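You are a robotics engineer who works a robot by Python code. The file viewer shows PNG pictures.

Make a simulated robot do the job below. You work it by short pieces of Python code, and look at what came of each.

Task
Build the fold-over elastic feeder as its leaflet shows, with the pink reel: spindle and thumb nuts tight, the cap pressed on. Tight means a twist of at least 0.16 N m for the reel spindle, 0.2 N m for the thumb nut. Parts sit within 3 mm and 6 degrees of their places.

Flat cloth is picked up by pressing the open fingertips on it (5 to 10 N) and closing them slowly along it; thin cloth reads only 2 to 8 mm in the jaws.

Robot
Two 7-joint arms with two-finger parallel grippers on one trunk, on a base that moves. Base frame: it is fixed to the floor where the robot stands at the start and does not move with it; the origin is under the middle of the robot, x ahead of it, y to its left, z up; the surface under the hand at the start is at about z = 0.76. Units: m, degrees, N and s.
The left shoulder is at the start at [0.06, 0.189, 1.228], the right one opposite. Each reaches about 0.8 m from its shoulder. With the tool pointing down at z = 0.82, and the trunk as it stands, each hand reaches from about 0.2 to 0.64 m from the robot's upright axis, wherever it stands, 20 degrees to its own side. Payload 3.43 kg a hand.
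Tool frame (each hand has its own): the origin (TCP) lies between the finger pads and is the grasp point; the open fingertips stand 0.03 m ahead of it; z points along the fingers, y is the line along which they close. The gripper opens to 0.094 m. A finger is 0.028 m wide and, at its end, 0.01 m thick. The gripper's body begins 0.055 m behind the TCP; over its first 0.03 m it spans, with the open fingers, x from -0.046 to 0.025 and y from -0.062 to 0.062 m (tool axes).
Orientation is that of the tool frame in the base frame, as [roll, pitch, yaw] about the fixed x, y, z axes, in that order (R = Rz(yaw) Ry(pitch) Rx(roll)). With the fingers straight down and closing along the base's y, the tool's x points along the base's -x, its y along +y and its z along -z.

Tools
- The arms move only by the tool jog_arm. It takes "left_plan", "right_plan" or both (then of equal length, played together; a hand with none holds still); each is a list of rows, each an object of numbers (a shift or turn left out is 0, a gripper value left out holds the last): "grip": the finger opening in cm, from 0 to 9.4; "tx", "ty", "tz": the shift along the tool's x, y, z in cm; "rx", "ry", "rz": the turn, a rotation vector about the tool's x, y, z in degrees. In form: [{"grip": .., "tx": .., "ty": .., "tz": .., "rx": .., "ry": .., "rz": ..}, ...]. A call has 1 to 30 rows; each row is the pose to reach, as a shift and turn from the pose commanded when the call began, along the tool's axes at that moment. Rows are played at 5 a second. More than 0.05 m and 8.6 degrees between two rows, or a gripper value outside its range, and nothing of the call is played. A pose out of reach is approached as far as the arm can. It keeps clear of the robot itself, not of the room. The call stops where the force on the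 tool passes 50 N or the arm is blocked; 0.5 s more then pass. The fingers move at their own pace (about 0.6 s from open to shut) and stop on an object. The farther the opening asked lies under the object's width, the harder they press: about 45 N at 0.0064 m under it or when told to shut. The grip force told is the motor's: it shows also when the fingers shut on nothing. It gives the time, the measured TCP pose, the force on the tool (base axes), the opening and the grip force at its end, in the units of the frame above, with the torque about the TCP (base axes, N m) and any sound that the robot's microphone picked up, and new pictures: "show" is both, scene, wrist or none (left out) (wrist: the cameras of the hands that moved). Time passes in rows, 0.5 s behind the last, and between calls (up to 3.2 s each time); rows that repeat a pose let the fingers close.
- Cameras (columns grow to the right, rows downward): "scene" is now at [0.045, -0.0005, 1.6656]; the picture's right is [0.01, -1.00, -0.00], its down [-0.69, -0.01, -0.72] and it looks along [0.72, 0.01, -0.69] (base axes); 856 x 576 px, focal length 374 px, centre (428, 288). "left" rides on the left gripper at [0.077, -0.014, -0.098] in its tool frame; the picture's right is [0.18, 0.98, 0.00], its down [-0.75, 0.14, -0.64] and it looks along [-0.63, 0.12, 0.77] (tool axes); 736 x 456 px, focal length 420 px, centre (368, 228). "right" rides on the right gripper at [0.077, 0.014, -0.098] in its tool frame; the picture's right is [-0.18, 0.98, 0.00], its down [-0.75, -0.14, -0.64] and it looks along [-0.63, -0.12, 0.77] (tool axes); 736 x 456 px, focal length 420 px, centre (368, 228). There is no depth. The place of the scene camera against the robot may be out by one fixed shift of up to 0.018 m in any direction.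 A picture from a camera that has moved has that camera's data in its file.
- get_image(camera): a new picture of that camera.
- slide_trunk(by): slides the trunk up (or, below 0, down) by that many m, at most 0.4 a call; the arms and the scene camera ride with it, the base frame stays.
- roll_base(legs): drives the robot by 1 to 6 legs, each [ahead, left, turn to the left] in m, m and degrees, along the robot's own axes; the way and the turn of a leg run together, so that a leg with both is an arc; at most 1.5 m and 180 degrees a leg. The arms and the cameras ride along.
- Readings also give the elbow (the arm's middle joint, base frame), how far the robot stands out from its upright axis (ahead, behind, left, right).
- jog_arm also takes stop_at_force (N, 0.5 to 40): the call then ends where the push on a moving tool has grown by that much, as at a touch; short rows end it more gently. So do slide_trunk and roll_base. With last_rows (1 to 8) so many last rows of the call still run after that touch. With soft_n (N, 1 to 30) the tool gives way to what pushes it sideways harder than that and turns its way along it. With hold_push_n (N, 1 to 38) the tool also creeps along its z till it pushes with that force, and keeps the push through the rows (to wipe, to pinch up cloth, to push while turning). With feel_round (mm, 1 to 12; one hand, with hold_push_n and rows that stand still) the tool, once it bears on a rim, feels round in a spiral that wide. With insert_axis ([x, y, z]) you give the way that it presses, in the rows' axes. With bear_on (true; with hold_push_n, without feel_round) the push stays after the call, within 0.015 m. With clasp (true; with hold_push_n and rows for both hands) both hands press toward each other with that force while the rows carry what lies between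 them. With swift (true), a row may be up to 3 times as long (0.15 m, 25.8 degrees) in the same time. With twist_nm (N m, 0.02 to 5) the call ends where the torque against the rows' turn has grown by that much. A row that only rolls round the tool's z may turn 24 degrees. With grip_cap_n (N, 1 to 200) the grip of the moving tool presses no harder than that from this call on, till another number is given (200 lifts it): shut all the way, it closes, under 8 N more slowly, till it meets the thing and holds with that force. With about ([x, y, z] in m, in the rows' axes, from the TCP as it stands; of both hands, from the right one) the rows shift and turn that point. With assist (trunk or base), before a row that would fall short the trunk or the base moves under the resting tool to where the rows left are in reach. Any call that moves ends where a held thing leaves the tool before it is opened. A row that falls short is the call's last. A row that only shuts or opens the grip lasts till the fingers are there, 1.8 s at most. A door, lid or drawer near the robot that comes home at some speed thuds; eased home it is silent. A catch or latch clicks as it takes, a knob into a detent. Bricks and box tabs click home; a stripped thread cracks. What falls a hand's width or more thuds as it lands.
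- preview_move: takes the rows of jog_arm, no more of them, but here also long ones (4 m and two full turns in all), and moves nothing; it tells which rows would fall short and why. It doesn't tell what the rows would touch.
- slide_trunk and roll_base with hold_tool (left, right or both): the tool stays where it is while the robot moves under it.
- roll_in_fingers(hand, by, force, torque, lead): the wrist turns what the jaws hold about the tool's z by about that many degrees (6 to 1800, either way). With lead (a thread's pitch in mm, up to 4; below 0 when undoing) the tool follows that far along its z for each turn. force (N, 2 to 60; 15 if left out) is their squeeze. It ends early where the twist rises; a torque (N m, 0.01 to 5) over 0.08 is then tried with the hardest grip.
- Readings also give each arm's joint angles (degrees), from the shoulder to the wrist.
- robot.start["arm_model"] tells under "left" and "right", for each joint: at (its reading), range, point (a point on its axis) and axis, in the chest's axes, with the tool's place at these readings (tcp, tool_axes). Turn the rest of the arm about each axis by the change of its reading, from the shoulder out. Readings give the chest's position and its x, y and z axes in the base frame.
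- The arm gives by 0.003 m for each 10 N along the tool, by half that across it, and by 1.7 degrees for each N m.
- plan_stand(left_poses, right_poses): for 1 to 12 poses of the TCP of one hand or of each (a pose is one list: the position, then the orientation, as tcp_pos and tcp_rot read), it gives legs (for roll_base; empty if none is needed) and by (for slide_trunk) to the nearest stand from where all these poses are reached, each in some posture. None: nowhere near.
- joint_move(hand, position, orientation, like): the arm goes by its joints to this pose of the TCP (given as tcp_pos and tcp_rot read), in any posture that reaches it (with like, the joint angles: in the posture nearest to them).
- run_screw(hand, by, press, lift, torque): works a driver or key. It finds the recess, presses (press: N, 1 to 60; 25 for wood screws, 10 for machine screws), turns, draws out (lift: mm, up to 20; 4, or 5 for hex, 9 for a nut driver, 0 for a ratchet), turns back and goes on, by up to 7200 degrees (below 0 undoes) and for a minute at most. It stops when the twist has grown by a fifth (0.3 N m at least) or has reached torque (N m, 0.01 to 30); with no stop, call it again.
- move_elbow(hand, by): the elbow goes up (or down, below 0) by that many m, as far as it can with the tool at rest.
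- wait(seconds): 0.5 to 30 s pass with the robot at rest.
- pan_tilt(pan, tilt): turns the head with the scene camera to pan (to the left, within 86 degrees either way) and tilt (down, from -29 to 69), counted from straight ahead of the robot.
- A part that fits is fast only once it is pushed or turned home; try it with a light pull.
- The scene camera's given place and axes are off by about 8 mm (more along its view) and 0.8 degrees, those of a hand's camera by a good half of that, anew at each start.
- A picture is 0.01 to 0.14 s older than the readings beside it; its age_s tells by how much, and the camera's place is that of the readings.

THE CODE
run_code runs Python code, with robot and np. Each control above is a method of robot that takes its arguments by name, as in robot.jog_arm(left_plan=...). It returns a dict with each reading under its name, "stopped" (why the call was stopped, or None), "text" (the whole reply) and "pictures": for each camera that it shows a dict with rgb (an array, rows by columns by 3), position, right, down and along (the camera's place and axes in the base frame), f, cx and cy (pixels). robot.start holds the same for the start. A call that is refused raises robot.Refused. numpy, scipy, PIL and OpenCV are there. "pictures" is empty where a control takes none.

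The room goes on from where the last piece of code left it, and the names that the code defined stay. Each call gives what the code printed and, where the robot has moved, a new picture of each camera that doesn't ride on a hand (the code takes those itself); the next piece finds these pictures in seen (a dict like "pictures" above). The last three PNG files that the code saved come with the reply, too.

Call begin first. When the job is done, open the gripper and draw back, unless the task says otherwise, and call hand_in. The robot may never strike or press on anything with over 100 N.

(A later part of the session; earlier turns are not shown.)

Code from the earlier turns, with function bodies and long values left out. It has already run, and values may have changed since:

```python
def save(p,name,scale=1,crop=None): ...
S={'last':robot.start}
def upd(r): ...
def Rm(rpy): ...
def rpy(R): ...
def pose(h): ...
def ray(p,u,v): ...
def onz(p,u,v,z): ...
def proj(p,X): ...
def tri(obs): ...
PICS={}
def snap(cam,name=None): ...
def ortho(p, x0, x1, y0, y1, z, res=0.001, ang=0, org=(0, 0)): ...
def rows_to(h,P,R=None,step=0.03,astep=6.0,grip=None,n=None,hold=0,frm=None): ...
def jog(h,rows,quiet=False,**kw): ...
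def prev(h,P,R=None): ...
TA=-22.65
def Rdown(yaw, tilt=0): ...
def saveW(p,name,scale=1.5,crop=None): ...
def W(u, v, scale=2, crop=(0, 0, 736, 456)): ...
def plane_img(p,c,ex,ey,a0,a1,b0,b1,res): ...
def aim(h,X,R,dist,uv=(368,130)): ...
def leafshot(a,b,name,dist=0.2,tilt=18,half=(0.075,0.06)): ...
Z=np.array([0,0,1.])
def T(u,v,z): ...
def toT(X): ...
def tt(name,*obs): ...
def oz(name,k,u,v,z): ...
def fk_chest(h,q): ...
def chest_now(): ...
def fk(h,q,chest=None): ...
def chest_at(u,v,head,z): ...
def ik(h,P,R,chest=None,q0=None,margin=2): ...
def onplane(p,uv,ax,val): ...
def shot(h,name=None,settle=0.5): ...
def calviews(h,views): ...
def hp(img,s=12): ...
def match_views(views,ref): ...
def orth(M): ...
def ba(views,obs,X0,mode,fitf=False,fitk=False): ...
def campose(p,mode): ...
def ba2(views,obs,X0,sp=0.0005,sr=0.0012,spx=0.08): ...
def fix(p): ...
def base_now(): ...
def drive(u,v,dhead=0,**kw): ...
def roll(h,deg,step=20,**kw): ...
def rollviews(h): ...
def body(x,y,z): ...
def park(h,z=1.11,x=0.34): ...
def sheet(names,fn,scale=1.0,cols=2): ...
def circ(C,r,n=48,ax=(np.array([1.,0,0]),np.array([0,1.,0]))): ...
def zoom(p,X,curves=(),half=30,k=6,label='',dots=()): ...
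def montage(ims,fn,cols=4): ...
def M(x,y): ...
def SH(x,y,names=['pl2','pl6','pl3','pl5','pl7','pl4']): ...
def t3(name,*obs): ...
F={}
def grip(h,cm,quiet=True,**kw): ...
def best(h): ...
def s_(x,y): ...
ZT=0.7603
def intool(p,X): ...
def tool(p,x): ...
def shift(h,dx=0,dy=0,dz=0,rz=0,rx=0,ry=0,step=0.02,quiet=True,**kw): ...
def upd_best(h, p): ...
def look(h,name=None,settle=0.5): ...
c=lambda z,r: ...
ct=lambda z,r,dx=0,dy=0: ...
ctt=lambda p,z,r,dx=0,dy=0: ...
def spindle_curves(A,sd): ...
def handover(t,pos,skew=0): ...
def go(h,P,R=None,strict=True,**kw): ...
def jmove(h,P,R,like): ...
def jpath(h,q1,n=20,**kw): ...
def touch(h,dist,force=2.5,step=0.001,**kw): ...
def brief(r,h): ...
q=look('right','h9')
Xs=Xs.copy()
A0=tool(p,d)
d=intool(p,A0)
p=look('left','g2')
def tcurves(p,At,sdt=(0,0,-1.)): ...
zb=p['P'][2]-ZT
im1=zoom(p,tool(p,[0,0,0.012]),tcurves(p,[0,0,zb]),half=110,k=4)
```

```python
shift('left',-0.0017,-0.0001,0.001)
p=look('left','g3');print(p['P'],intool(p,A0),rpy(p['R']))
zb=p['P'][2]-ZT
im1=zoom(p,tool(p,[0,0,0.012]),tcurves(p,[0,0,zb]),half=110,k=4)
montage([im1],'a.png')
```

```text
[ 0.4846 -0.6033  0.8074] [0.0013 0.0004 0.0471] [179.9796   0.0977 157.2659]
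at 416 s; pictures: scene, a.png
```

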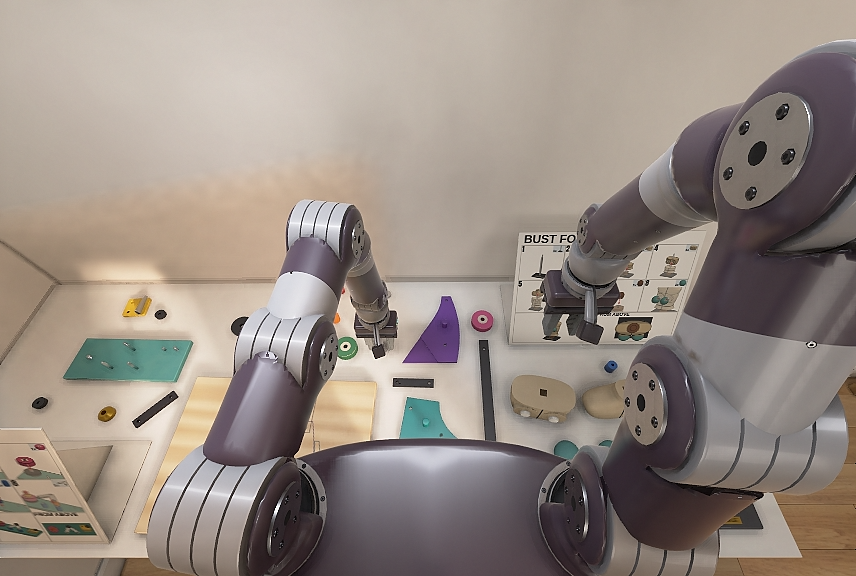

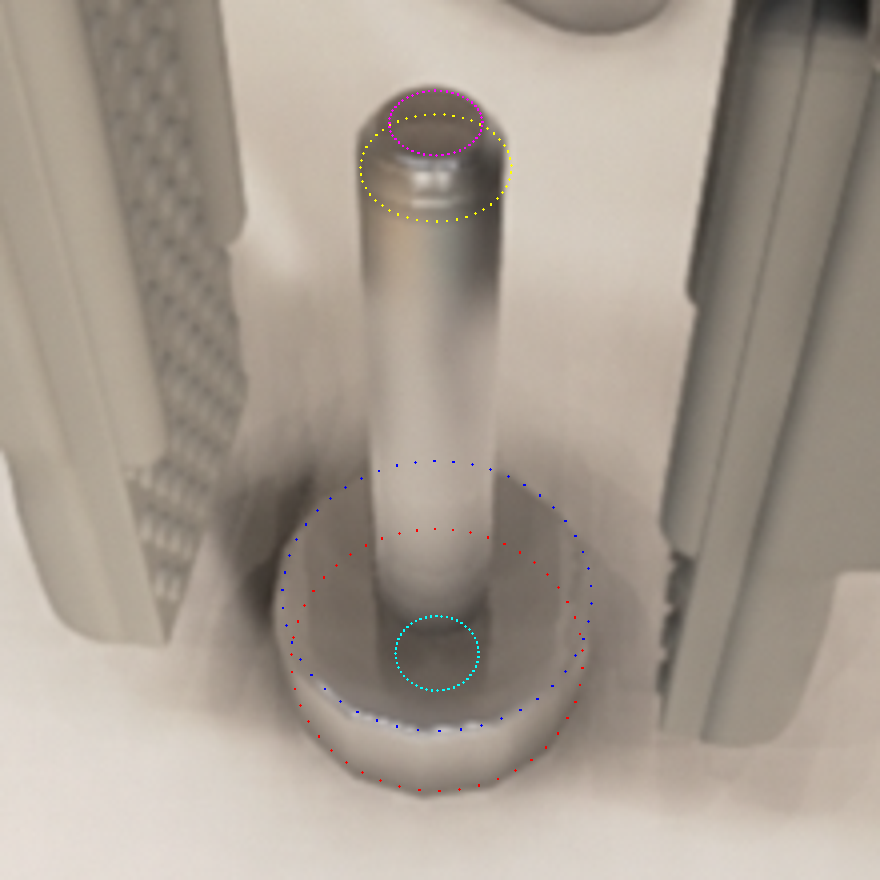

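```python
shift('left',0,0.0003,0)
grip('left',1.4);grip('left',0,quiet=False)
p=look('left','g4');zb=p['P'][2]-ZT;print(zb)
im1=zoom(p,tool(p,[0,0,0.02]),tcurves(p,[0,0,zb]),half=80,k=4)
shift('left',dz=-0.005,step=0.001,quiet=False)
p=look('left','g5');im2=zoom(p,tool(p,[0,0,0.02]),tcurves(p,[0,0,zb]),half=80,k=4)
montage([im1,im2],'a.png')
```

```text
l t 418.0 T [0.6783, -0.3696, 0.8062] rot [180.0, 0.0, 157.2] F [-0.2, 0.3, -0.5] Tq [0.0, 0.02, -0.01] w 0.0089 gf 45.1 j7 8.9  
0.046346724570013986
l t 419.8 T [0.679, -0.3693, 0.8114] rot [180.0, 0.0, 157.2] F [-0.1, -0.7, -0.9] Tq [0.04, 0.02, -0.04] w 0.0089 gf 45.0 j7 8.8
at 420 s; pictures: scene, a.png
```

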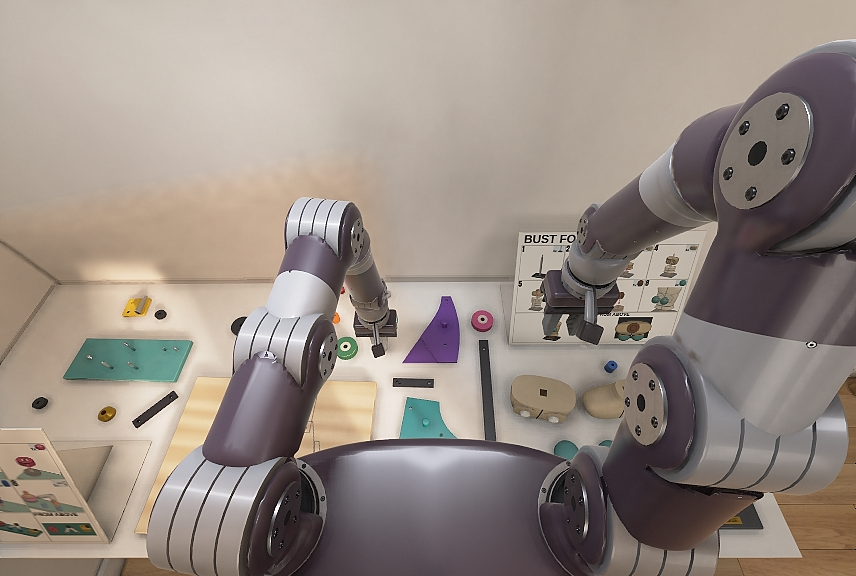

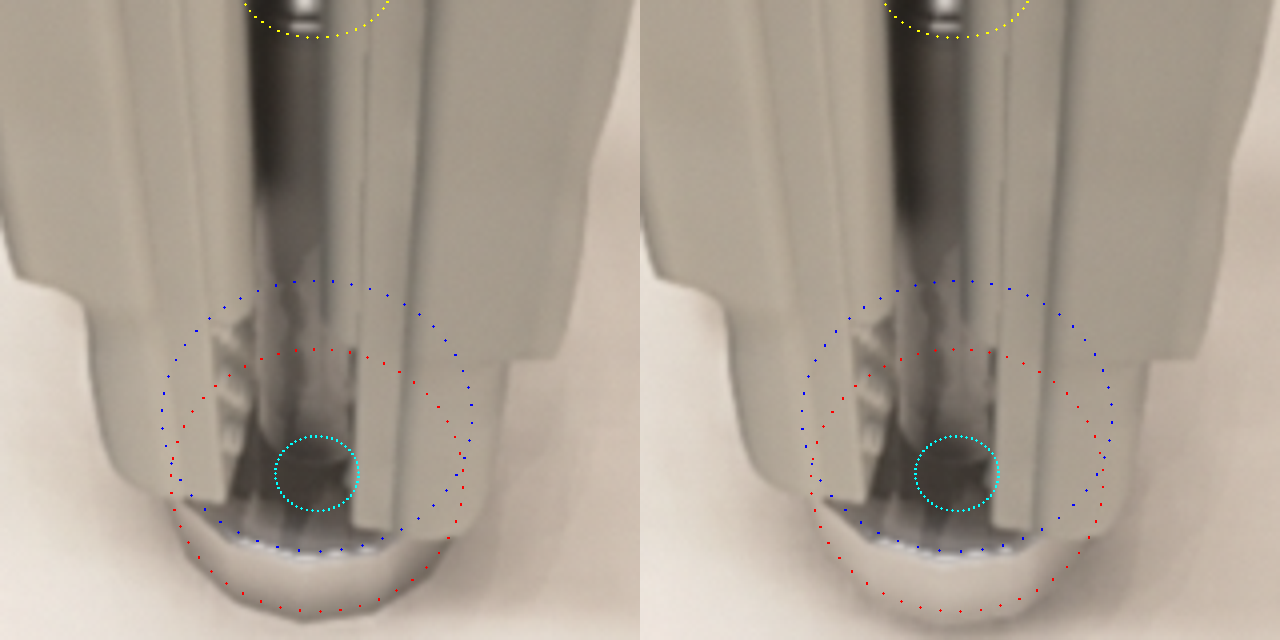

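```python
SPZ=0.047
shift('left',dz=-0.08,step=0.01)
go('left',body(0.38,0.20,1.10),Rdown(TA),step=0.02,quiet=True)
drive(0.19,0.10)
print(S['last']['left_gripper_width'],S['last']['left_joint angles'])
go('left',T(0.63,0.35,1.05),Rdown(TA),step=0.02,quiet=True)
go('left',np.r_[F['stud'][:2],0.88],Rdown(TA),step=0.02)
p=look('left','i1');print(S['last']['left_joint angles'],S['last']['left_elbow'])
saveW(p,'a.png',2)
ZP=0.7768
def postcurves(X,r,zb=ZP): return [circ(X,r*0.8),circ(np.r_[X[:2],zb],r)]
montage([zoom(p,F['stud'],postcurves(F['stud'],0.004),half=30,k=8),zoom(p,F['L']-Z*0.015,postcurves(F['L'],0.003),half=60,k=4),zoom(p,F['cBL'],[],half=30,k=8,dots=[F['cBL']])],'b.png')
```

```text
base T [0.1959 0.1031 0.    ] head-TA -0.25 stop None chest z 1.2361 []
0.0089 [1.5, 31.3, -18.9, 136.6, 0.1, 30.9, -0.8]
l t 432.8 T [0.6491, 0.3669, 0.879] rot [-179.9, 0.0, 157.2] F [0.4, 0.1, -0.6] Tq [0.03, 0.0, 0.06] w 0.0089 gf 44.9 j7 -11.3  
[11.0, 69.9, -9.4, 105.9, 0.5, 13.6, -11.3] [0.6423, 0.1125, 1.3395]
at 433 s; pictures: scene, a.png, b.png
```

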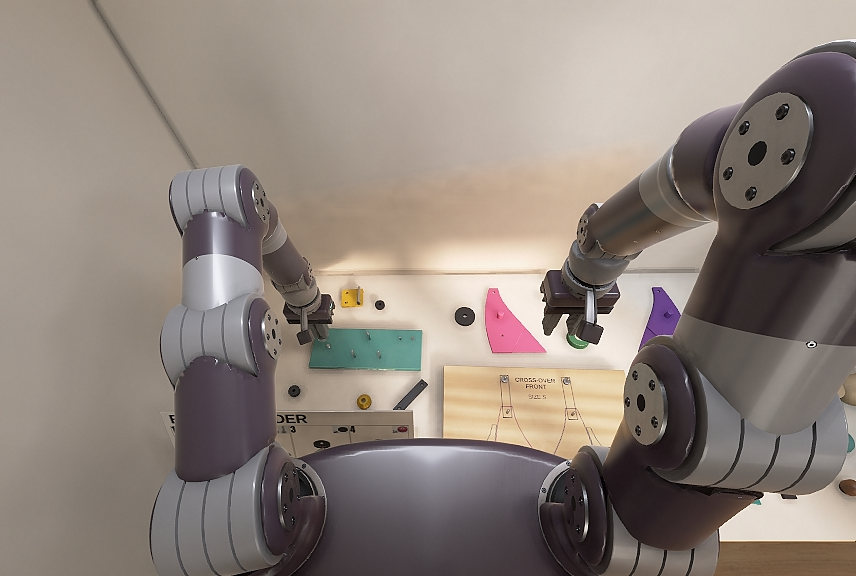

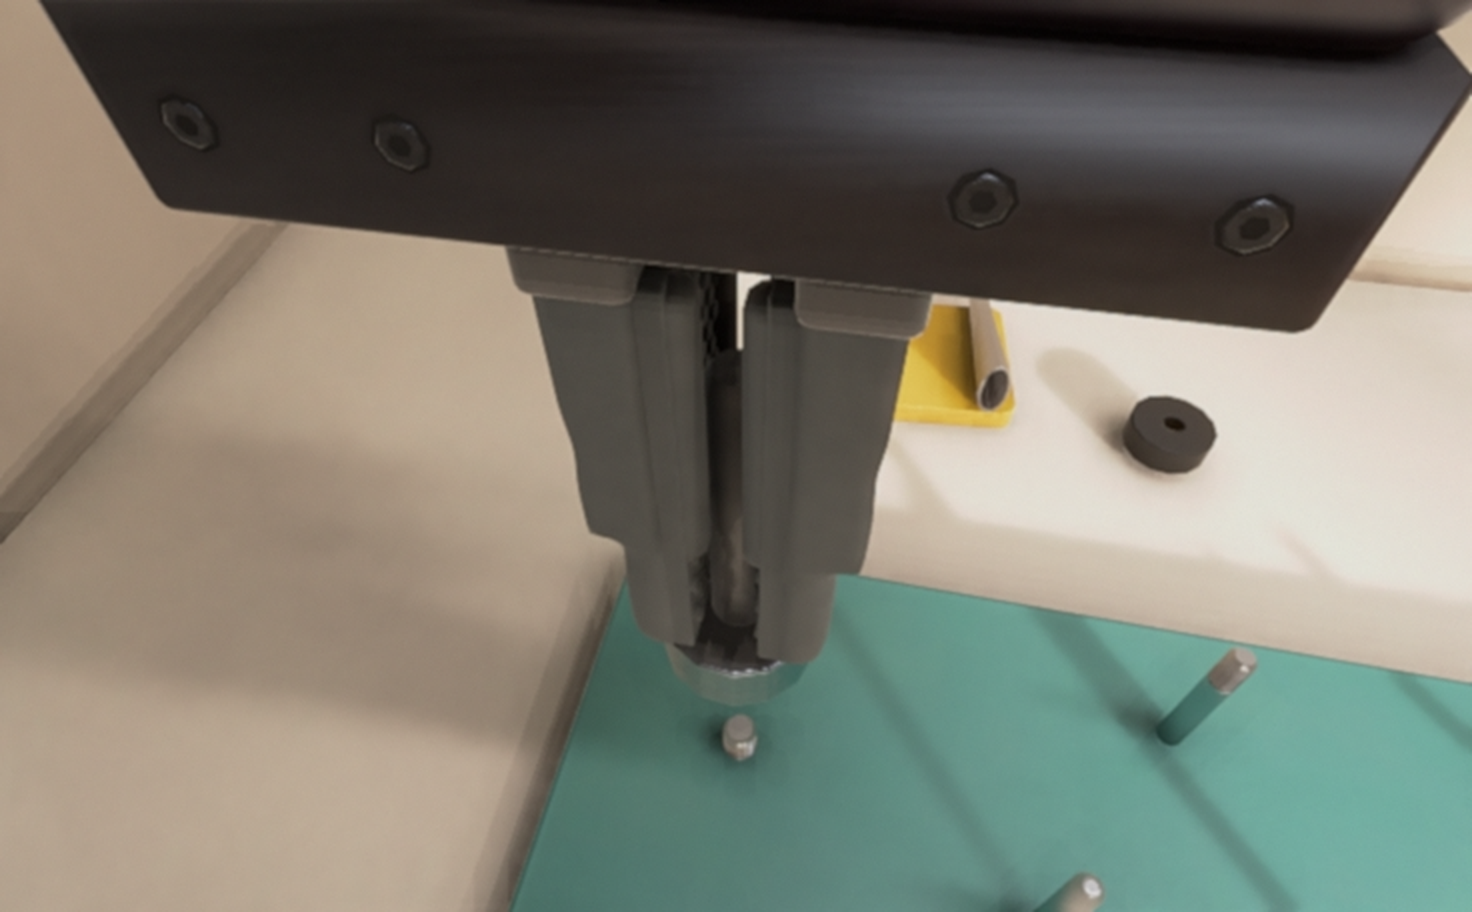

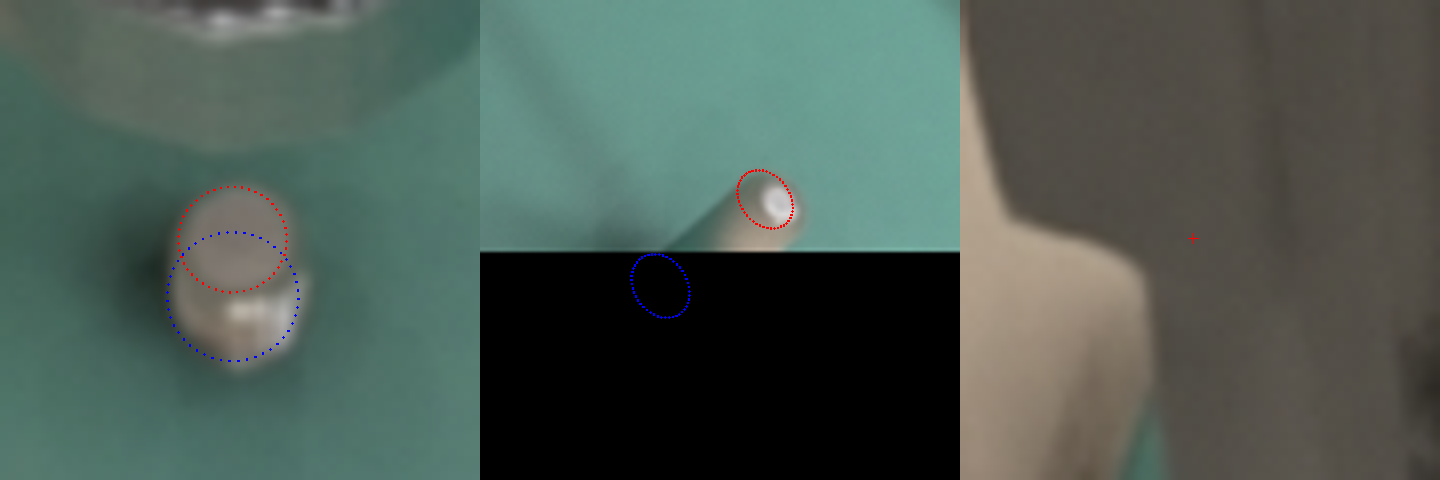

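```python
stud1=onz(p,*M(238,240),0.7858);print(toT(stud1),intool(p,stud1))
r=upd(robot.move_elbow(hand='left',by=-0.02));print(r['left_joint angles'])
grip('right',0.0,grip_cap_n=10)
go('right',T(0.60,0.02,1.02),Rdown(TA),quiet=True)
go('right',T(0.612,0.15,0.90),Rdown(TA),quiet=True);look('right')
go('right',T(0.612,0.15,0.82),Rdown(TA));print(S['last']['right_joint angles'])
touch('right',0.018,3,0.0015)
r=jog('right',[dict(tz=0)]*8,hold_push_n=10,bear_on=True)
roll('left',-150)
p=look('left');go('left',np.r_[F['stud'][:2],0.878],Rdown(TA+150))
p=look('left','i2');print(S['last']['left_joint angles'],S['last']['right_mean force'])
montage([zoom(p,F['stud'],postcurves(F['stud'],0.004),half=30,k=8)],'b.png')
```

```text
[0.6494 0.3671 0.7858] [-0.0005  0.0004  0.0942]
[10.9, 44.6, 40.9, 73.5, 0.3, 21.0, -11.0]
r t 442.8 T [0.6114, 0.1497, 0.8199] rot [179.9, 0.1, 157.0] F [0.3, 0.3, 0.3] Tq [0.0, 0.02, -0.02] w 0.0004 gf 0.0 j7 33.2  
[-33.4, 76.3, 1.1, 85.9, 0.1, 16.4, 33.2]
r t 445.6 T [0.6118, 0.1513, 0.8062] rot [179.9, 0.1, 157.0] F [0.5, 0.3, -0.3] Tq [-0.02, -0.05, 0.01] w 0.0004 gf 0.0 j7 33.2 | STOP: stopped in row 12 (right hand): the force on the tool changed by as much as was asked; the commanded pose now  
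r t 447.4 T [0.6118, 0.1513, 0.8062] rot [179.9, 0.0, 157.0] F [-3.6, 1.0, 11.5] Tq [0.0, 0.05, 0.02] w 0.0004 gf 0.0 j7 33.0  
l t 451.2 T [0.6498, 0.3654, 0.8787] rot [179.8, 0.0, -52.5] F [-0.3, 0.6, -0.1] Tq [0.0, -0.02, -0.01] w 0.0089 gf 44.7 j7 139.6  
[10.7, 45.8, 39.7, 73.8, 0.3, 20.7, 139.6] [-3.38, 1.54, 10.87]
at 452 s; pictures: scene, b.png
```

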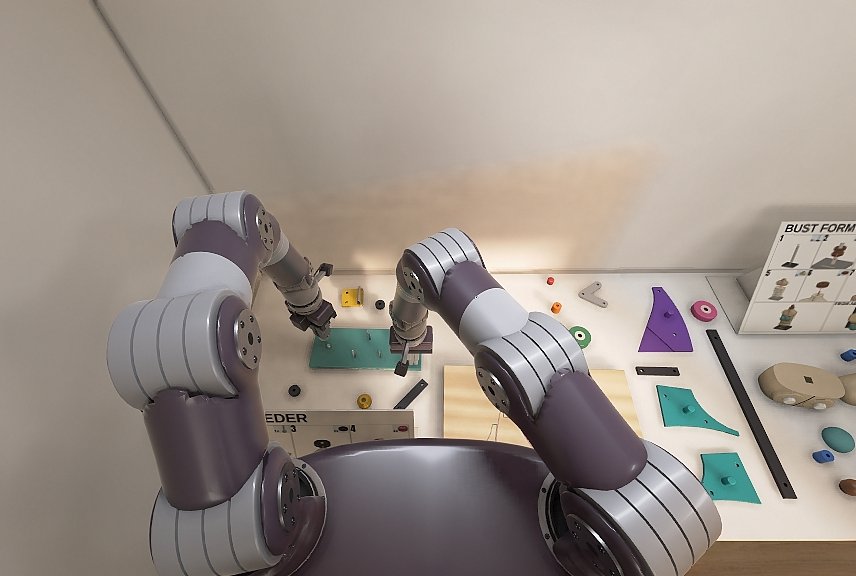

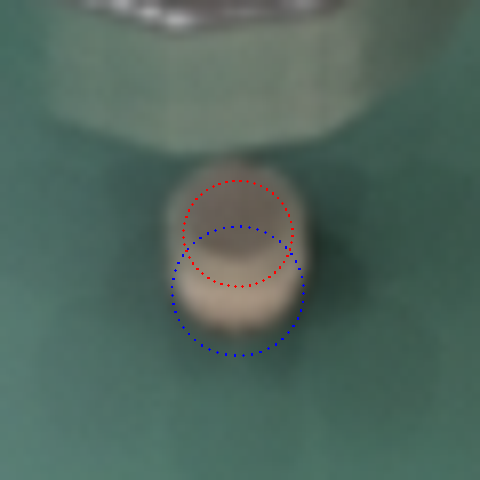

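```python
o2=(p,*M(237,207));o1=(PICS['i1'],*proj(PICS['i1'],stud1))
Xn=t3('stud',o1,o2)
F['stud']=(Xn+F['stud'])/2;F['stud'][2]=0.7868;print(toT(F['stud']))
def center(h,X,off=(0,0,0),z=None,tol=0.0005,n=4,step=0.008,level=True):
    # put tool point `off` (tool axes; its z is the depth) on the vertical through X; optionally at TCP height z
    for i in range(n):
        p=look(h);w=tool(p,off);e=np.r_[(np.asarray(X)-w)[:2],0 if z is None else z-p['P'][2]]
        zt=p['R'][:,2];tilt=np.degrees(np.arccos(min(1,-zt[2])))
        if np.linalg.norm(e[:2])<tol and abs(e[2])<0.001 and tilt<0.35: break
        g=1.0 if np.linalg.norm(e[:2])>0.0015 else 0.7
        e[:2]*=g
        d=p['R'].T@e;rv=np.zeros(3)
        if level and tilt>0.25:
            rv=np.degrees(p['R'].T@np.cross(zt,[0,0,-1.]));d=d-np.cross(np.radians(rv),off)
        shift(h,*d,rx=rv[0],ry=rv[1],step=step)
    else: p=look(h);w=tool(p,off);e=np.r_[(np.asarray(X)-w)[:2],0];tilt=np.degrees(np.arccos(min(1,-p['R'][2,2])))
    print('centre err mm',np.round(e[:2]*1000,2),'z',round(p['P'][2],4),'tilt',round(tilt,2),'iters',i)
    return p
off=[0.0003,0.0001,SPZ]
p=center('left',F['stud'],off,z=0.7868+SPZ+0.004)
r=touch('left',0.012,3,0.0007)
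p=look('left','i3');print(p['P'][2]-SPZ,S['last']['left_mean force'],intool(p,F['stud']))
saveW(p,'a.png',1.5)
```

```text
stud T [0.6488 0.3673 0.7874] [[0.7, 0.2], [0.7, -0.2]]
[0.6492 0.3674 0.7868]
centre err mm [1.16 0.44] z 0.838 tilt 0.2 iters 3
l t 460.0 T [0.6496, 0.3677, 0.8332] rot [179.8, 0.1, -52.5] F [-0.3, 1.0, -0.5] Tq [0.06, 0.04, -0.02] w 0.0089 gf 44.8 j7 139.7 | STOP: stopped in row 12 (left hand): the force on the tool changed by as much as was asked; the commanded pose now l 
0.7857594700124346 [-0.48, 1.73, -0.33] [-0.0002  0.      0.046 ]
at 460 s; pictures: scene, a.png
```

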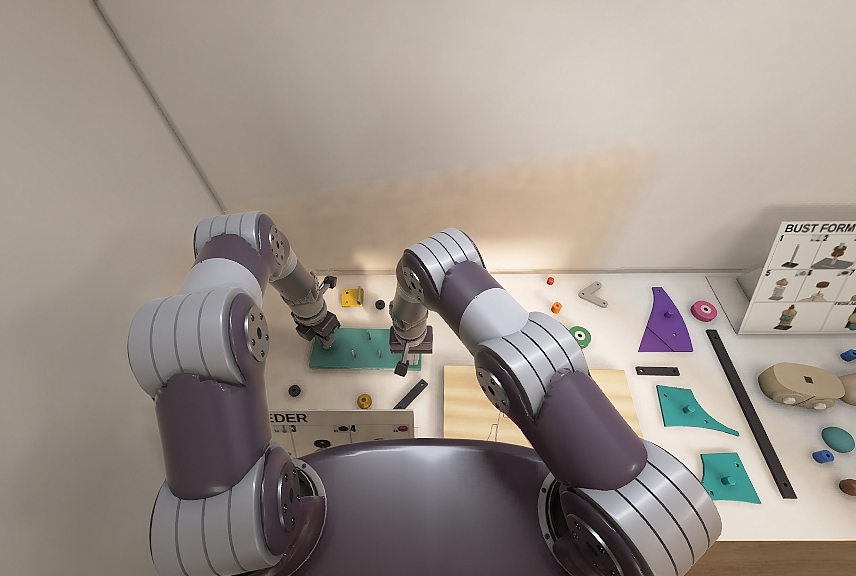

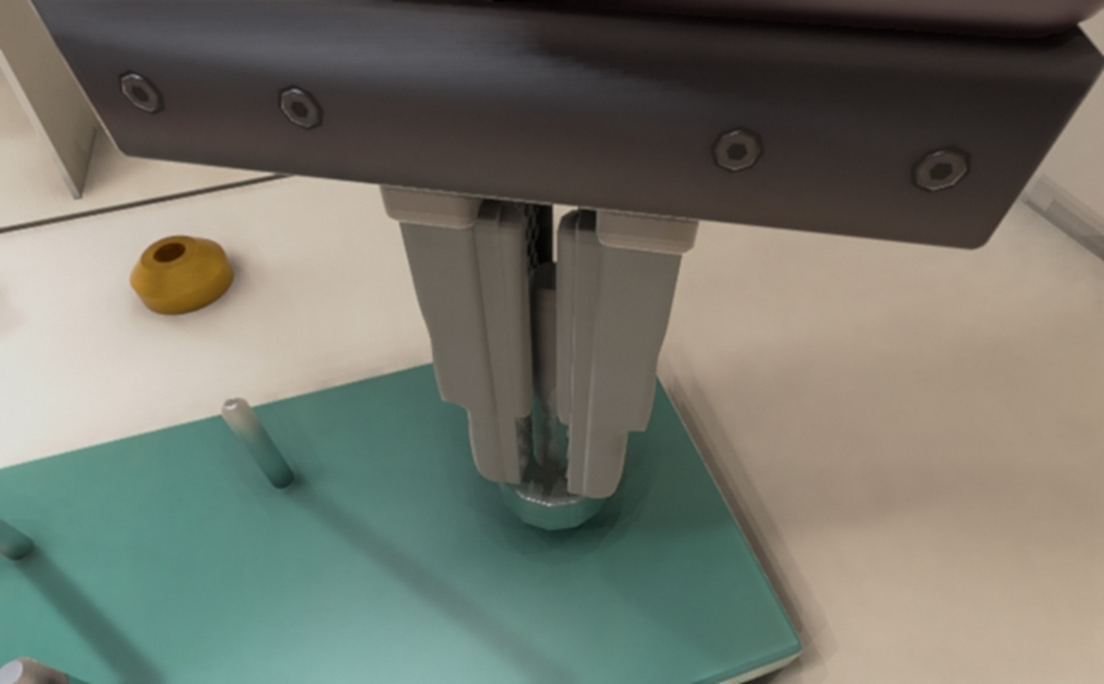

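```python
def turn(h,deg,push=5,twist=0.12,step=12,**kw):
    n=int(np.ceil(abs(deg)/step));rows=[dict(rz=deg*(i+1)/n) for i in range(n)]
    if push: kw['hold_push_n']=push
    if twist: kw['twist_nm']=twist
    r=jog(h,rows,quiet=True,**kw)
    if not r['stopped']: brief(r,h)
    return r
r=jog('left',[dict(tz=0)]*6,hold_push_n=5)
p=look('left');print(p['P'][2]-SPZ,S['last']['left_mean force'])
for k in range(3):
    r=turn('left',100)
    p=look('left');print('  z',round(p['P'][2]-SPZ,4),S['last']['left_mean force'],intool(p,F['stud']))
    if r['stopped']: break
saveW(p,'a.png',1.5)
```

```text
l t 461.9 T [0.6497, 0.3678, 0.8331] rot [179.8, 0.1, -52.5] F [-1.7, 1.4, 4.4] Tq [0.12, 0.07, -0.02] w 0.0089 gf 45.4 j7 139.9  
0.7855401884457357 [-1.67, 1.99, 4.66]
l t 464.6 T [0.6498, 0.3685, 0.8286] rot [179.9, 0.0, -152.5] F [-0.8, 4.2, 4.2] Tq [0.04, 0.06, 0.05] w 0.0089 gf 45.0 j7 39.7  
  z 0.781 [0.08, 4.67, 4.03] [0.001  0.0001 0.0412]
l t 467.4 T [0.6502, 0.3674, 0.8274] rot [179.9, -0.1, 107.2] F [-2.5, -1.3, 4.4] Tq [0.01, 0.06, 0.03] w 0.0089 gf 44.7 j7 -60.3  
  z 0.7803 [-1.96, -1.74, 4.87] [ 0.0007 -0.0007  0.0405]
l t 470.1 T [0.6477, 0.3686, 0.8271] rot [-180.0, -0.1, 7.4] F [-2.9, -0.5, 2.5] Tq [0.03, -0.04, -0.01] w 0.0089 gf 45.2 j7 -160.2  
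  z 0.7801 [-3.3, -0.19, 2.33] [0.0005 0.001  0.0403]
at 471 s; pictures: scene, a.png
```

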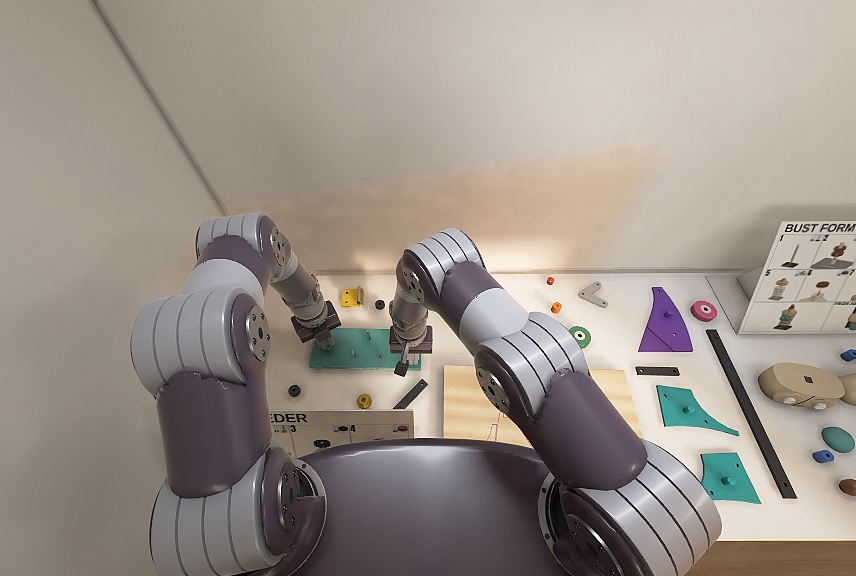

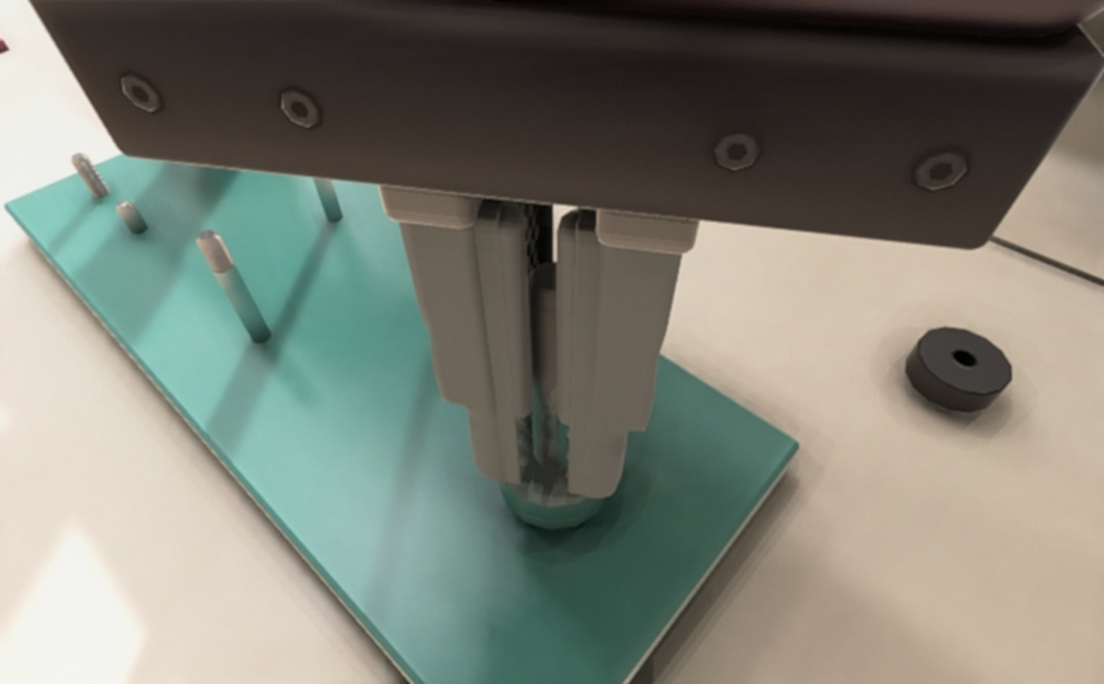

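```python
r=jog('left',[dict(tz=-0.04*(i+1)) for i in range(6)],stop_at_force=8)
p=look('left',None,1.0);print('  z',round(p['P'][2]-SPZ,4),S['last']['left_mean force'],S['last']['right_mean force'])
```

```text
l t 472.1 T [0.6477, 0.3686, 0.8271] rot [-180.0, 0.0, 7.5] F [-4.0, -0.7, -2.6] Tq [0.0, -0.18, -0.02] w 0.0089 gf 44.5 j7 -160.1  
  z 0.7801 [-5.07, 0.11, -2.33] [-1.1, 0.0, 9.87]
at 473 s; pictures: scene
```

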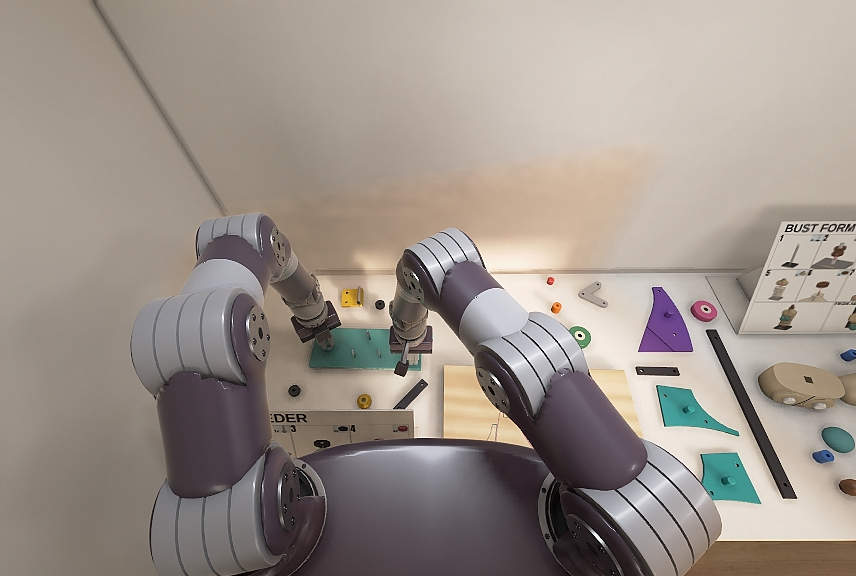

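```python
shift('left',dz=0.0008)
grip('left',2.2)
roll('left',-300,step=22)
p=center('left',F['stud'],[0,0,0.02],z=0.8275,tol=0.0007,n=3)
A1=np.r_[F['stud'][:2],0.7801]
montage([zoom(p,A1+Z*0.035,spindle_curves(A1,Z),half=110,k=4)],'a.png')
print(intool(p,A1))
```

```text
centre err mm [ 0.39 -0.36] z 0.8273 tilt 0.15 iters 2
[ 0.0005 -0.0002  0.0472]
at 482 s; pictures: scene, a.png
```

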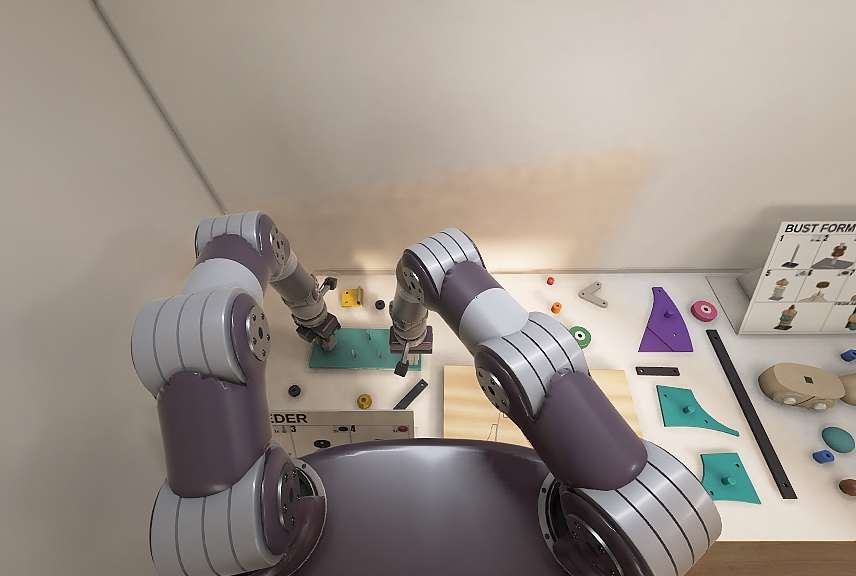

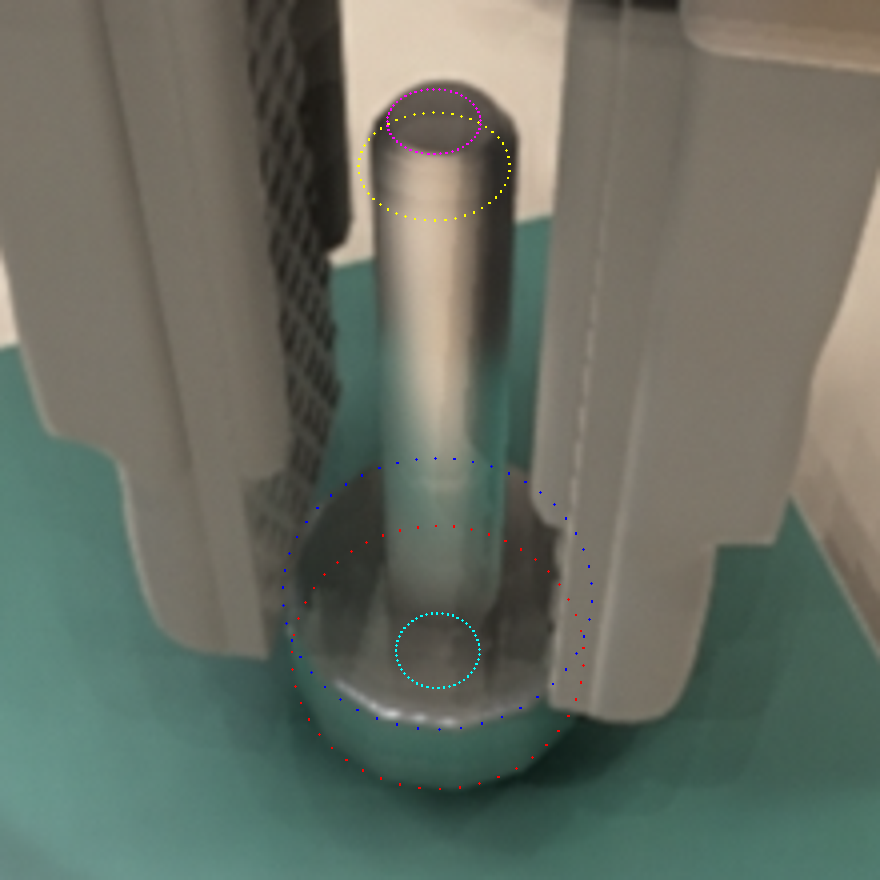

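```python
def meantq(h,n=6):
    v=[];f=[]
    for i in range(n):
        r=upd(robot.wait(seconds=0.5));v.append(r[h+'_torque']);f.append(r[h+'_mean force'])
    return np.mean(v,0),np.mean(f,0)
shift('left',0,-0.0007,0)
tq0,f0=meantq('left');print('free',tq0,f0)
total=300
for k in range(4):
    grip('left',0,grip_cap_n=25);print(S['last']['left_gripper_width'],S['last']['left_grasp_force'])
    j0=S['last']['left_joint angles'][6]
    r=turn('left',300,push=2,twist=0.09,step=11)
    total+=j0-S['last']['left_joint angles'][6]
    p=look('left');print('  total',total,'z',round(p['P'][2],4),S['last']['left_mean force'],S['last']['right_mean force'])
    if r['stopped']: break
    grip('left',2.2);roll('left',-300,step=22)
    p=center('left',F['stud'],[0,0,0.02],tol=0.0008,n=2)
print(meantq('left'))
```

```text
free [-0.0033 -0.005  -0.0083] [-0.0717  0.0267 -0.0567]
0.0094 29.3
l t 492.2 T [0.6488, 0.3678, 0.8261] rot [180.0, 0.1, 7.6] F [-0.9, 0.9, -0.6] Tq [0.04, -0.03, 0.03] w 0.0094 gf 28.9 j7 -160.0  
  total 599.3 z 0.8258 [-0.89, 1.64, -0.11] [-1.04, -0.83, 10.16]
centre err mm [ 0.55 -0.5 ] z 0.8257 tilt 0.14 iters 1
0.0092 29.3
l t 506.2 T [0.6475, 0.3673, 0.8248] rot [-180.0, -0.1, 7.0] F [2.0, -2.5, 0.3] Tq [0.0, -0.02, 0.02] w 0.0092 gf 28.6 j7 -160.7  
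  total 899.4 z 0.8254 [1.28, -3.31, 0.18] [-1.62, 0.06, 10.3]
centre err mm [-0.51 -0.59] z 0.8242 tilt 0.31 iters 1
0.0092 29.1
l t 520.4 T [0.6489, 0.3672, 0.8237] rot [-179.9, -0.1, 7.2] F [2.6, 0.9, 2.8] Tq [0.01, 0.01, 0.03] w 0.0092 gf 29.0 j7 -160.2  
  total 1199.3 z 0.824 [2.4, 0.71, 3.15] [-1.48, -0.61, 10.39]
centre err mm [0.6  0.02] z 0.8231 tilt 0.09 iters 0
0.0092 29.7
l t 532.9 T [0.6482, 0.3678, 0.8205] rot [180.0, -0.1, 28.8] F [-1.5, -2.9, -0.2] Tq [-0.02, -0.09, -0.14] w 0.0093 gf 27.0 j7 -138.6 | STOP: stopped in row 28 (left hand): the torque grew by the amount asked; the commanded pose is now the measured one 
  total 1477.3 z 0.8208 [-0.76, -2.06, 0.34] [-0.94, -0.2, 10.11]
(array([-0.0183, -0.0417, -0.1267]), array([-1.4383, -2.3   ,  0.27  ]))
at 536 s; pictures: scene
```

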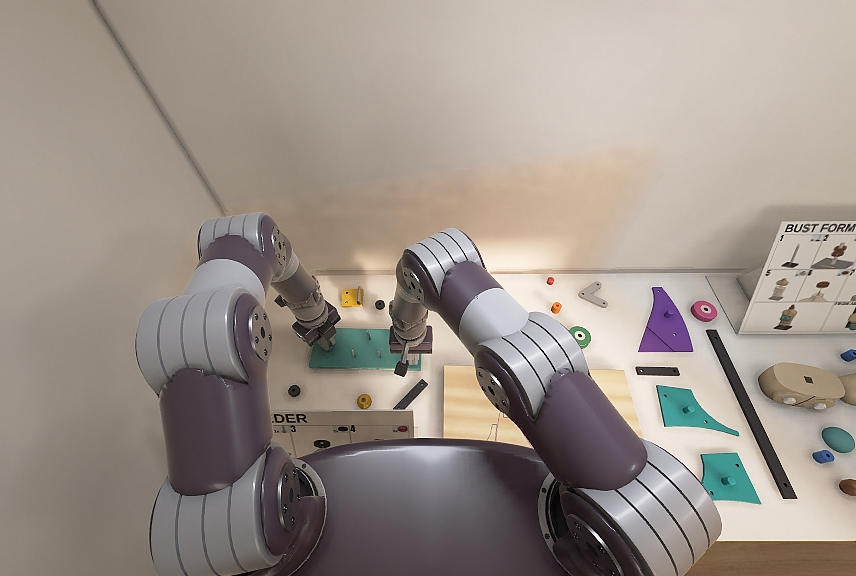

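```python
grip('left',2.2,grip_cap_n=200);roll('left',-130,step=22)
p=center('left',F['stud'],[0,0,0.02],z=0.824,tol=0.0007,n=3)
A1=np.r_[F['stud'][:2],ZP]
montage([zoom(p,A1+Z*0.035,spindle_curves(A1,Z),half=110,k=4)],'a.png')
grip('left',1.3);grip('left',0,quiet=False)
print(meantq('left',4))
def tighten(h,target,step=0.7,nmax=30):
    hist=[]
    for i in range(nmax):
        r=jog(h,[dict(rz=step)],quiet=True);a=r[h+'_torque'][2]
        t,f=meantq(h,2);tz=(t[2]*2+a)/3;hist.append((S['last'][h+'_joint angles'][6],round(a,2),round(tz,3)))
        if r['stopped'] or 'crack' in r['text']: print(r['text']);break
        if tz>target: break
    print(hist);return hist
hist=tighten('left',0.23,0.7,15)
```

```text
centre err mm [-0.37 -0.55] z 0.8242 tilt 0.08 iters 1
l t 541.8 T [0.6483, 0.3677, 0.8236] rot [-180.0, 0.1, 158.9] F [1.4, 0.9, -0.2] Tq [0.03, -0.02, 0.0] w 0.009 gf 45.2 j7 -8.9  
(array([ 0.0025, -0.03  , -0.005 ]), array([1.6075, 1.1875, 0.075 ]))
[(-9.1, 0.17, np.float64(0.123)), (-9.9, 0.14, np.float64(0.127)), (-10.4, 0.17, np.float64(0.15)), (-11.2, 0.14, np.float64(0.11)), (-12.0, 0.13, np.float64(0.127)), (-12.6, 0.11, np.float64(0.103)), (-13.1, 0.08, np.float64(0.077)), (-14.0, 0.11, np.float64(0.09)), (-14.9, 0.07, np.float64(0.067)), (-15.2, 0.07, np.float64(0.097)), (-16.3, 0.09, np.float64(0.07)), (-16.8, 0.13, np.float64(0.127)), (-17.3, 0.13, np.float64(0.117)), (-18.2, 0.16, np.float64(0.14)), (-18.8, 0.15, np.float64(0.143))]
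at 565 s; pictures: scene, a.png
```

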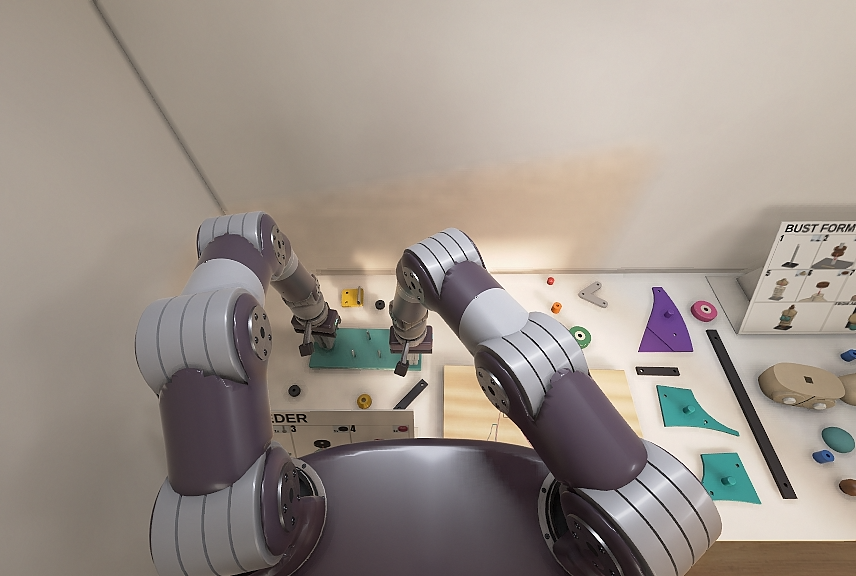

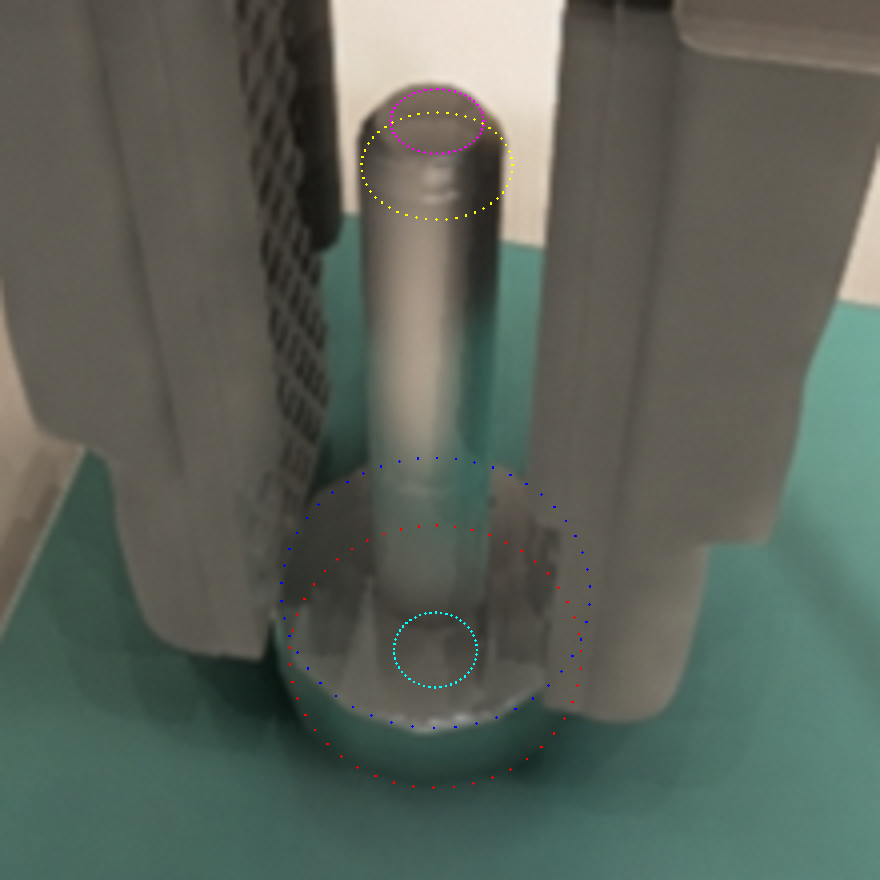

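```python
ims=[]
def colim(h='left'):
    p=look(h);return zoom(p,tool(p,[0.004,0,0.04]),[],half=45,k=5,label=str(S['last'][h+'_joint angles'][6]))
ims.append(colim())
for k in range(5):
    hist=tighten('left',0.23,3,2)
    ims.append(colim());print(S['last']['left_gripper_width'],S['last']['left_mean force'],S['last']['right_mean force'])
    if hist[-1][2]>0.23: break
montage(ims,'a.png',3)
```

```text
[(-21.6, 0.19, np.float64(0.167)), (-24.6, 0.24, np.float64(0.187))]
0.009 [1.29, 0.08, 0.16] [-1.21, -0.55, 10.62]
[(-27.5, 0.2, np.float64(0.18)), (-30.7, 0.2, np.float64(0.193))]
0.0089 [-0.82, 0.96, 0.43] [-1.12, -0.8, 10.16]
[(-33.4, 0.24, np.float64(0.233))]
0.0089 [-1.37, 0.88, -0.43] [-1.28, -0.42, 10.02]
at 574 s; pictures: scene, a.png
```

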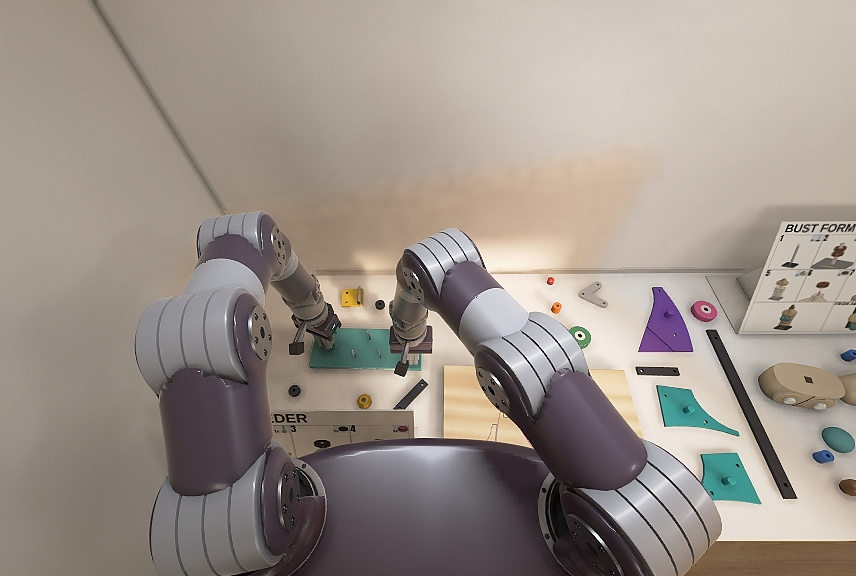

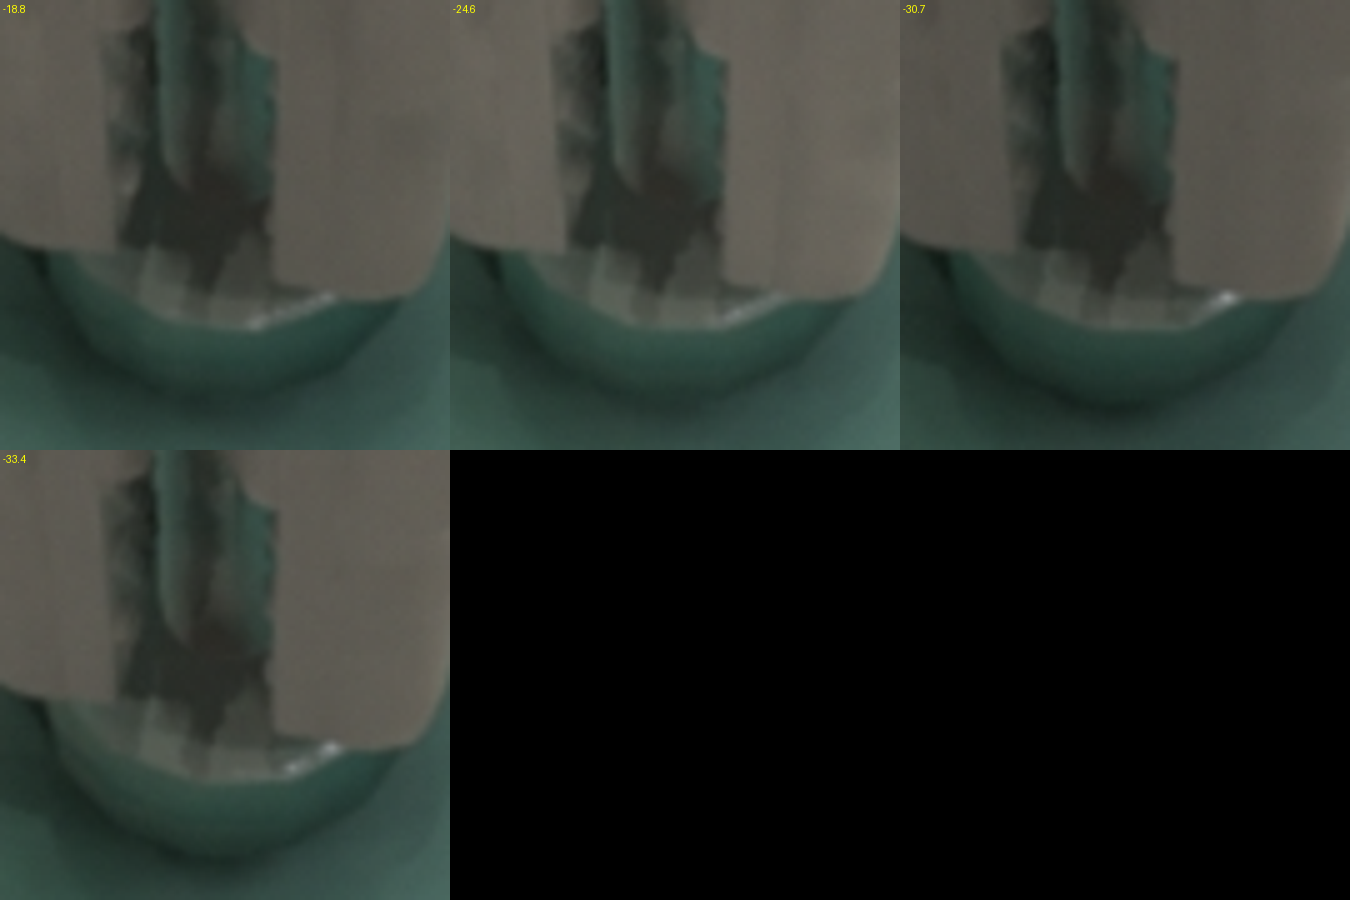

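```python
grip('left',3.8)
p=center('left',F['stud'],[0,0,0.02],z=0.8088,tol=0.0007,n=3,step=0.004)
print(S['last']['left_mean force'])
grip('left',3.1);grip('left',0,quiet=False)
print(meantq('left',4))
ims=[colim()]
hist=tighten('left',0.255,0.6,14)
ims.append(colim());montage(ims,'a.png',3)
```

```text
centre err mm [ 0.36 -0.41] z 0.8082 tilt 0.08 iters 2
[0.18, 0.13, 0.07]
l t 580.5 T [0.6488, 0.3678, 0.8087] rot [179.8, -0.1, 133.7] F [1.6, 1.1, 0.0] Tq [-0.02, 0.05, 0.03] w 0.027 gf 44.8 j7 -33.0  
(array([-0.0475,  0.0475,  0.0425]), array([1.525 , 1.1625, 0.0175]))
[(-33.2, 0.28, np.float64(0.247)), (-34.2, 0.25, np.float64(0.23)), (-34.7, 0.22, np.float64(0.23)), (-35.3, 0.26, np.float64(0.26))]
at 589 s; pictures: scene, a.png
```

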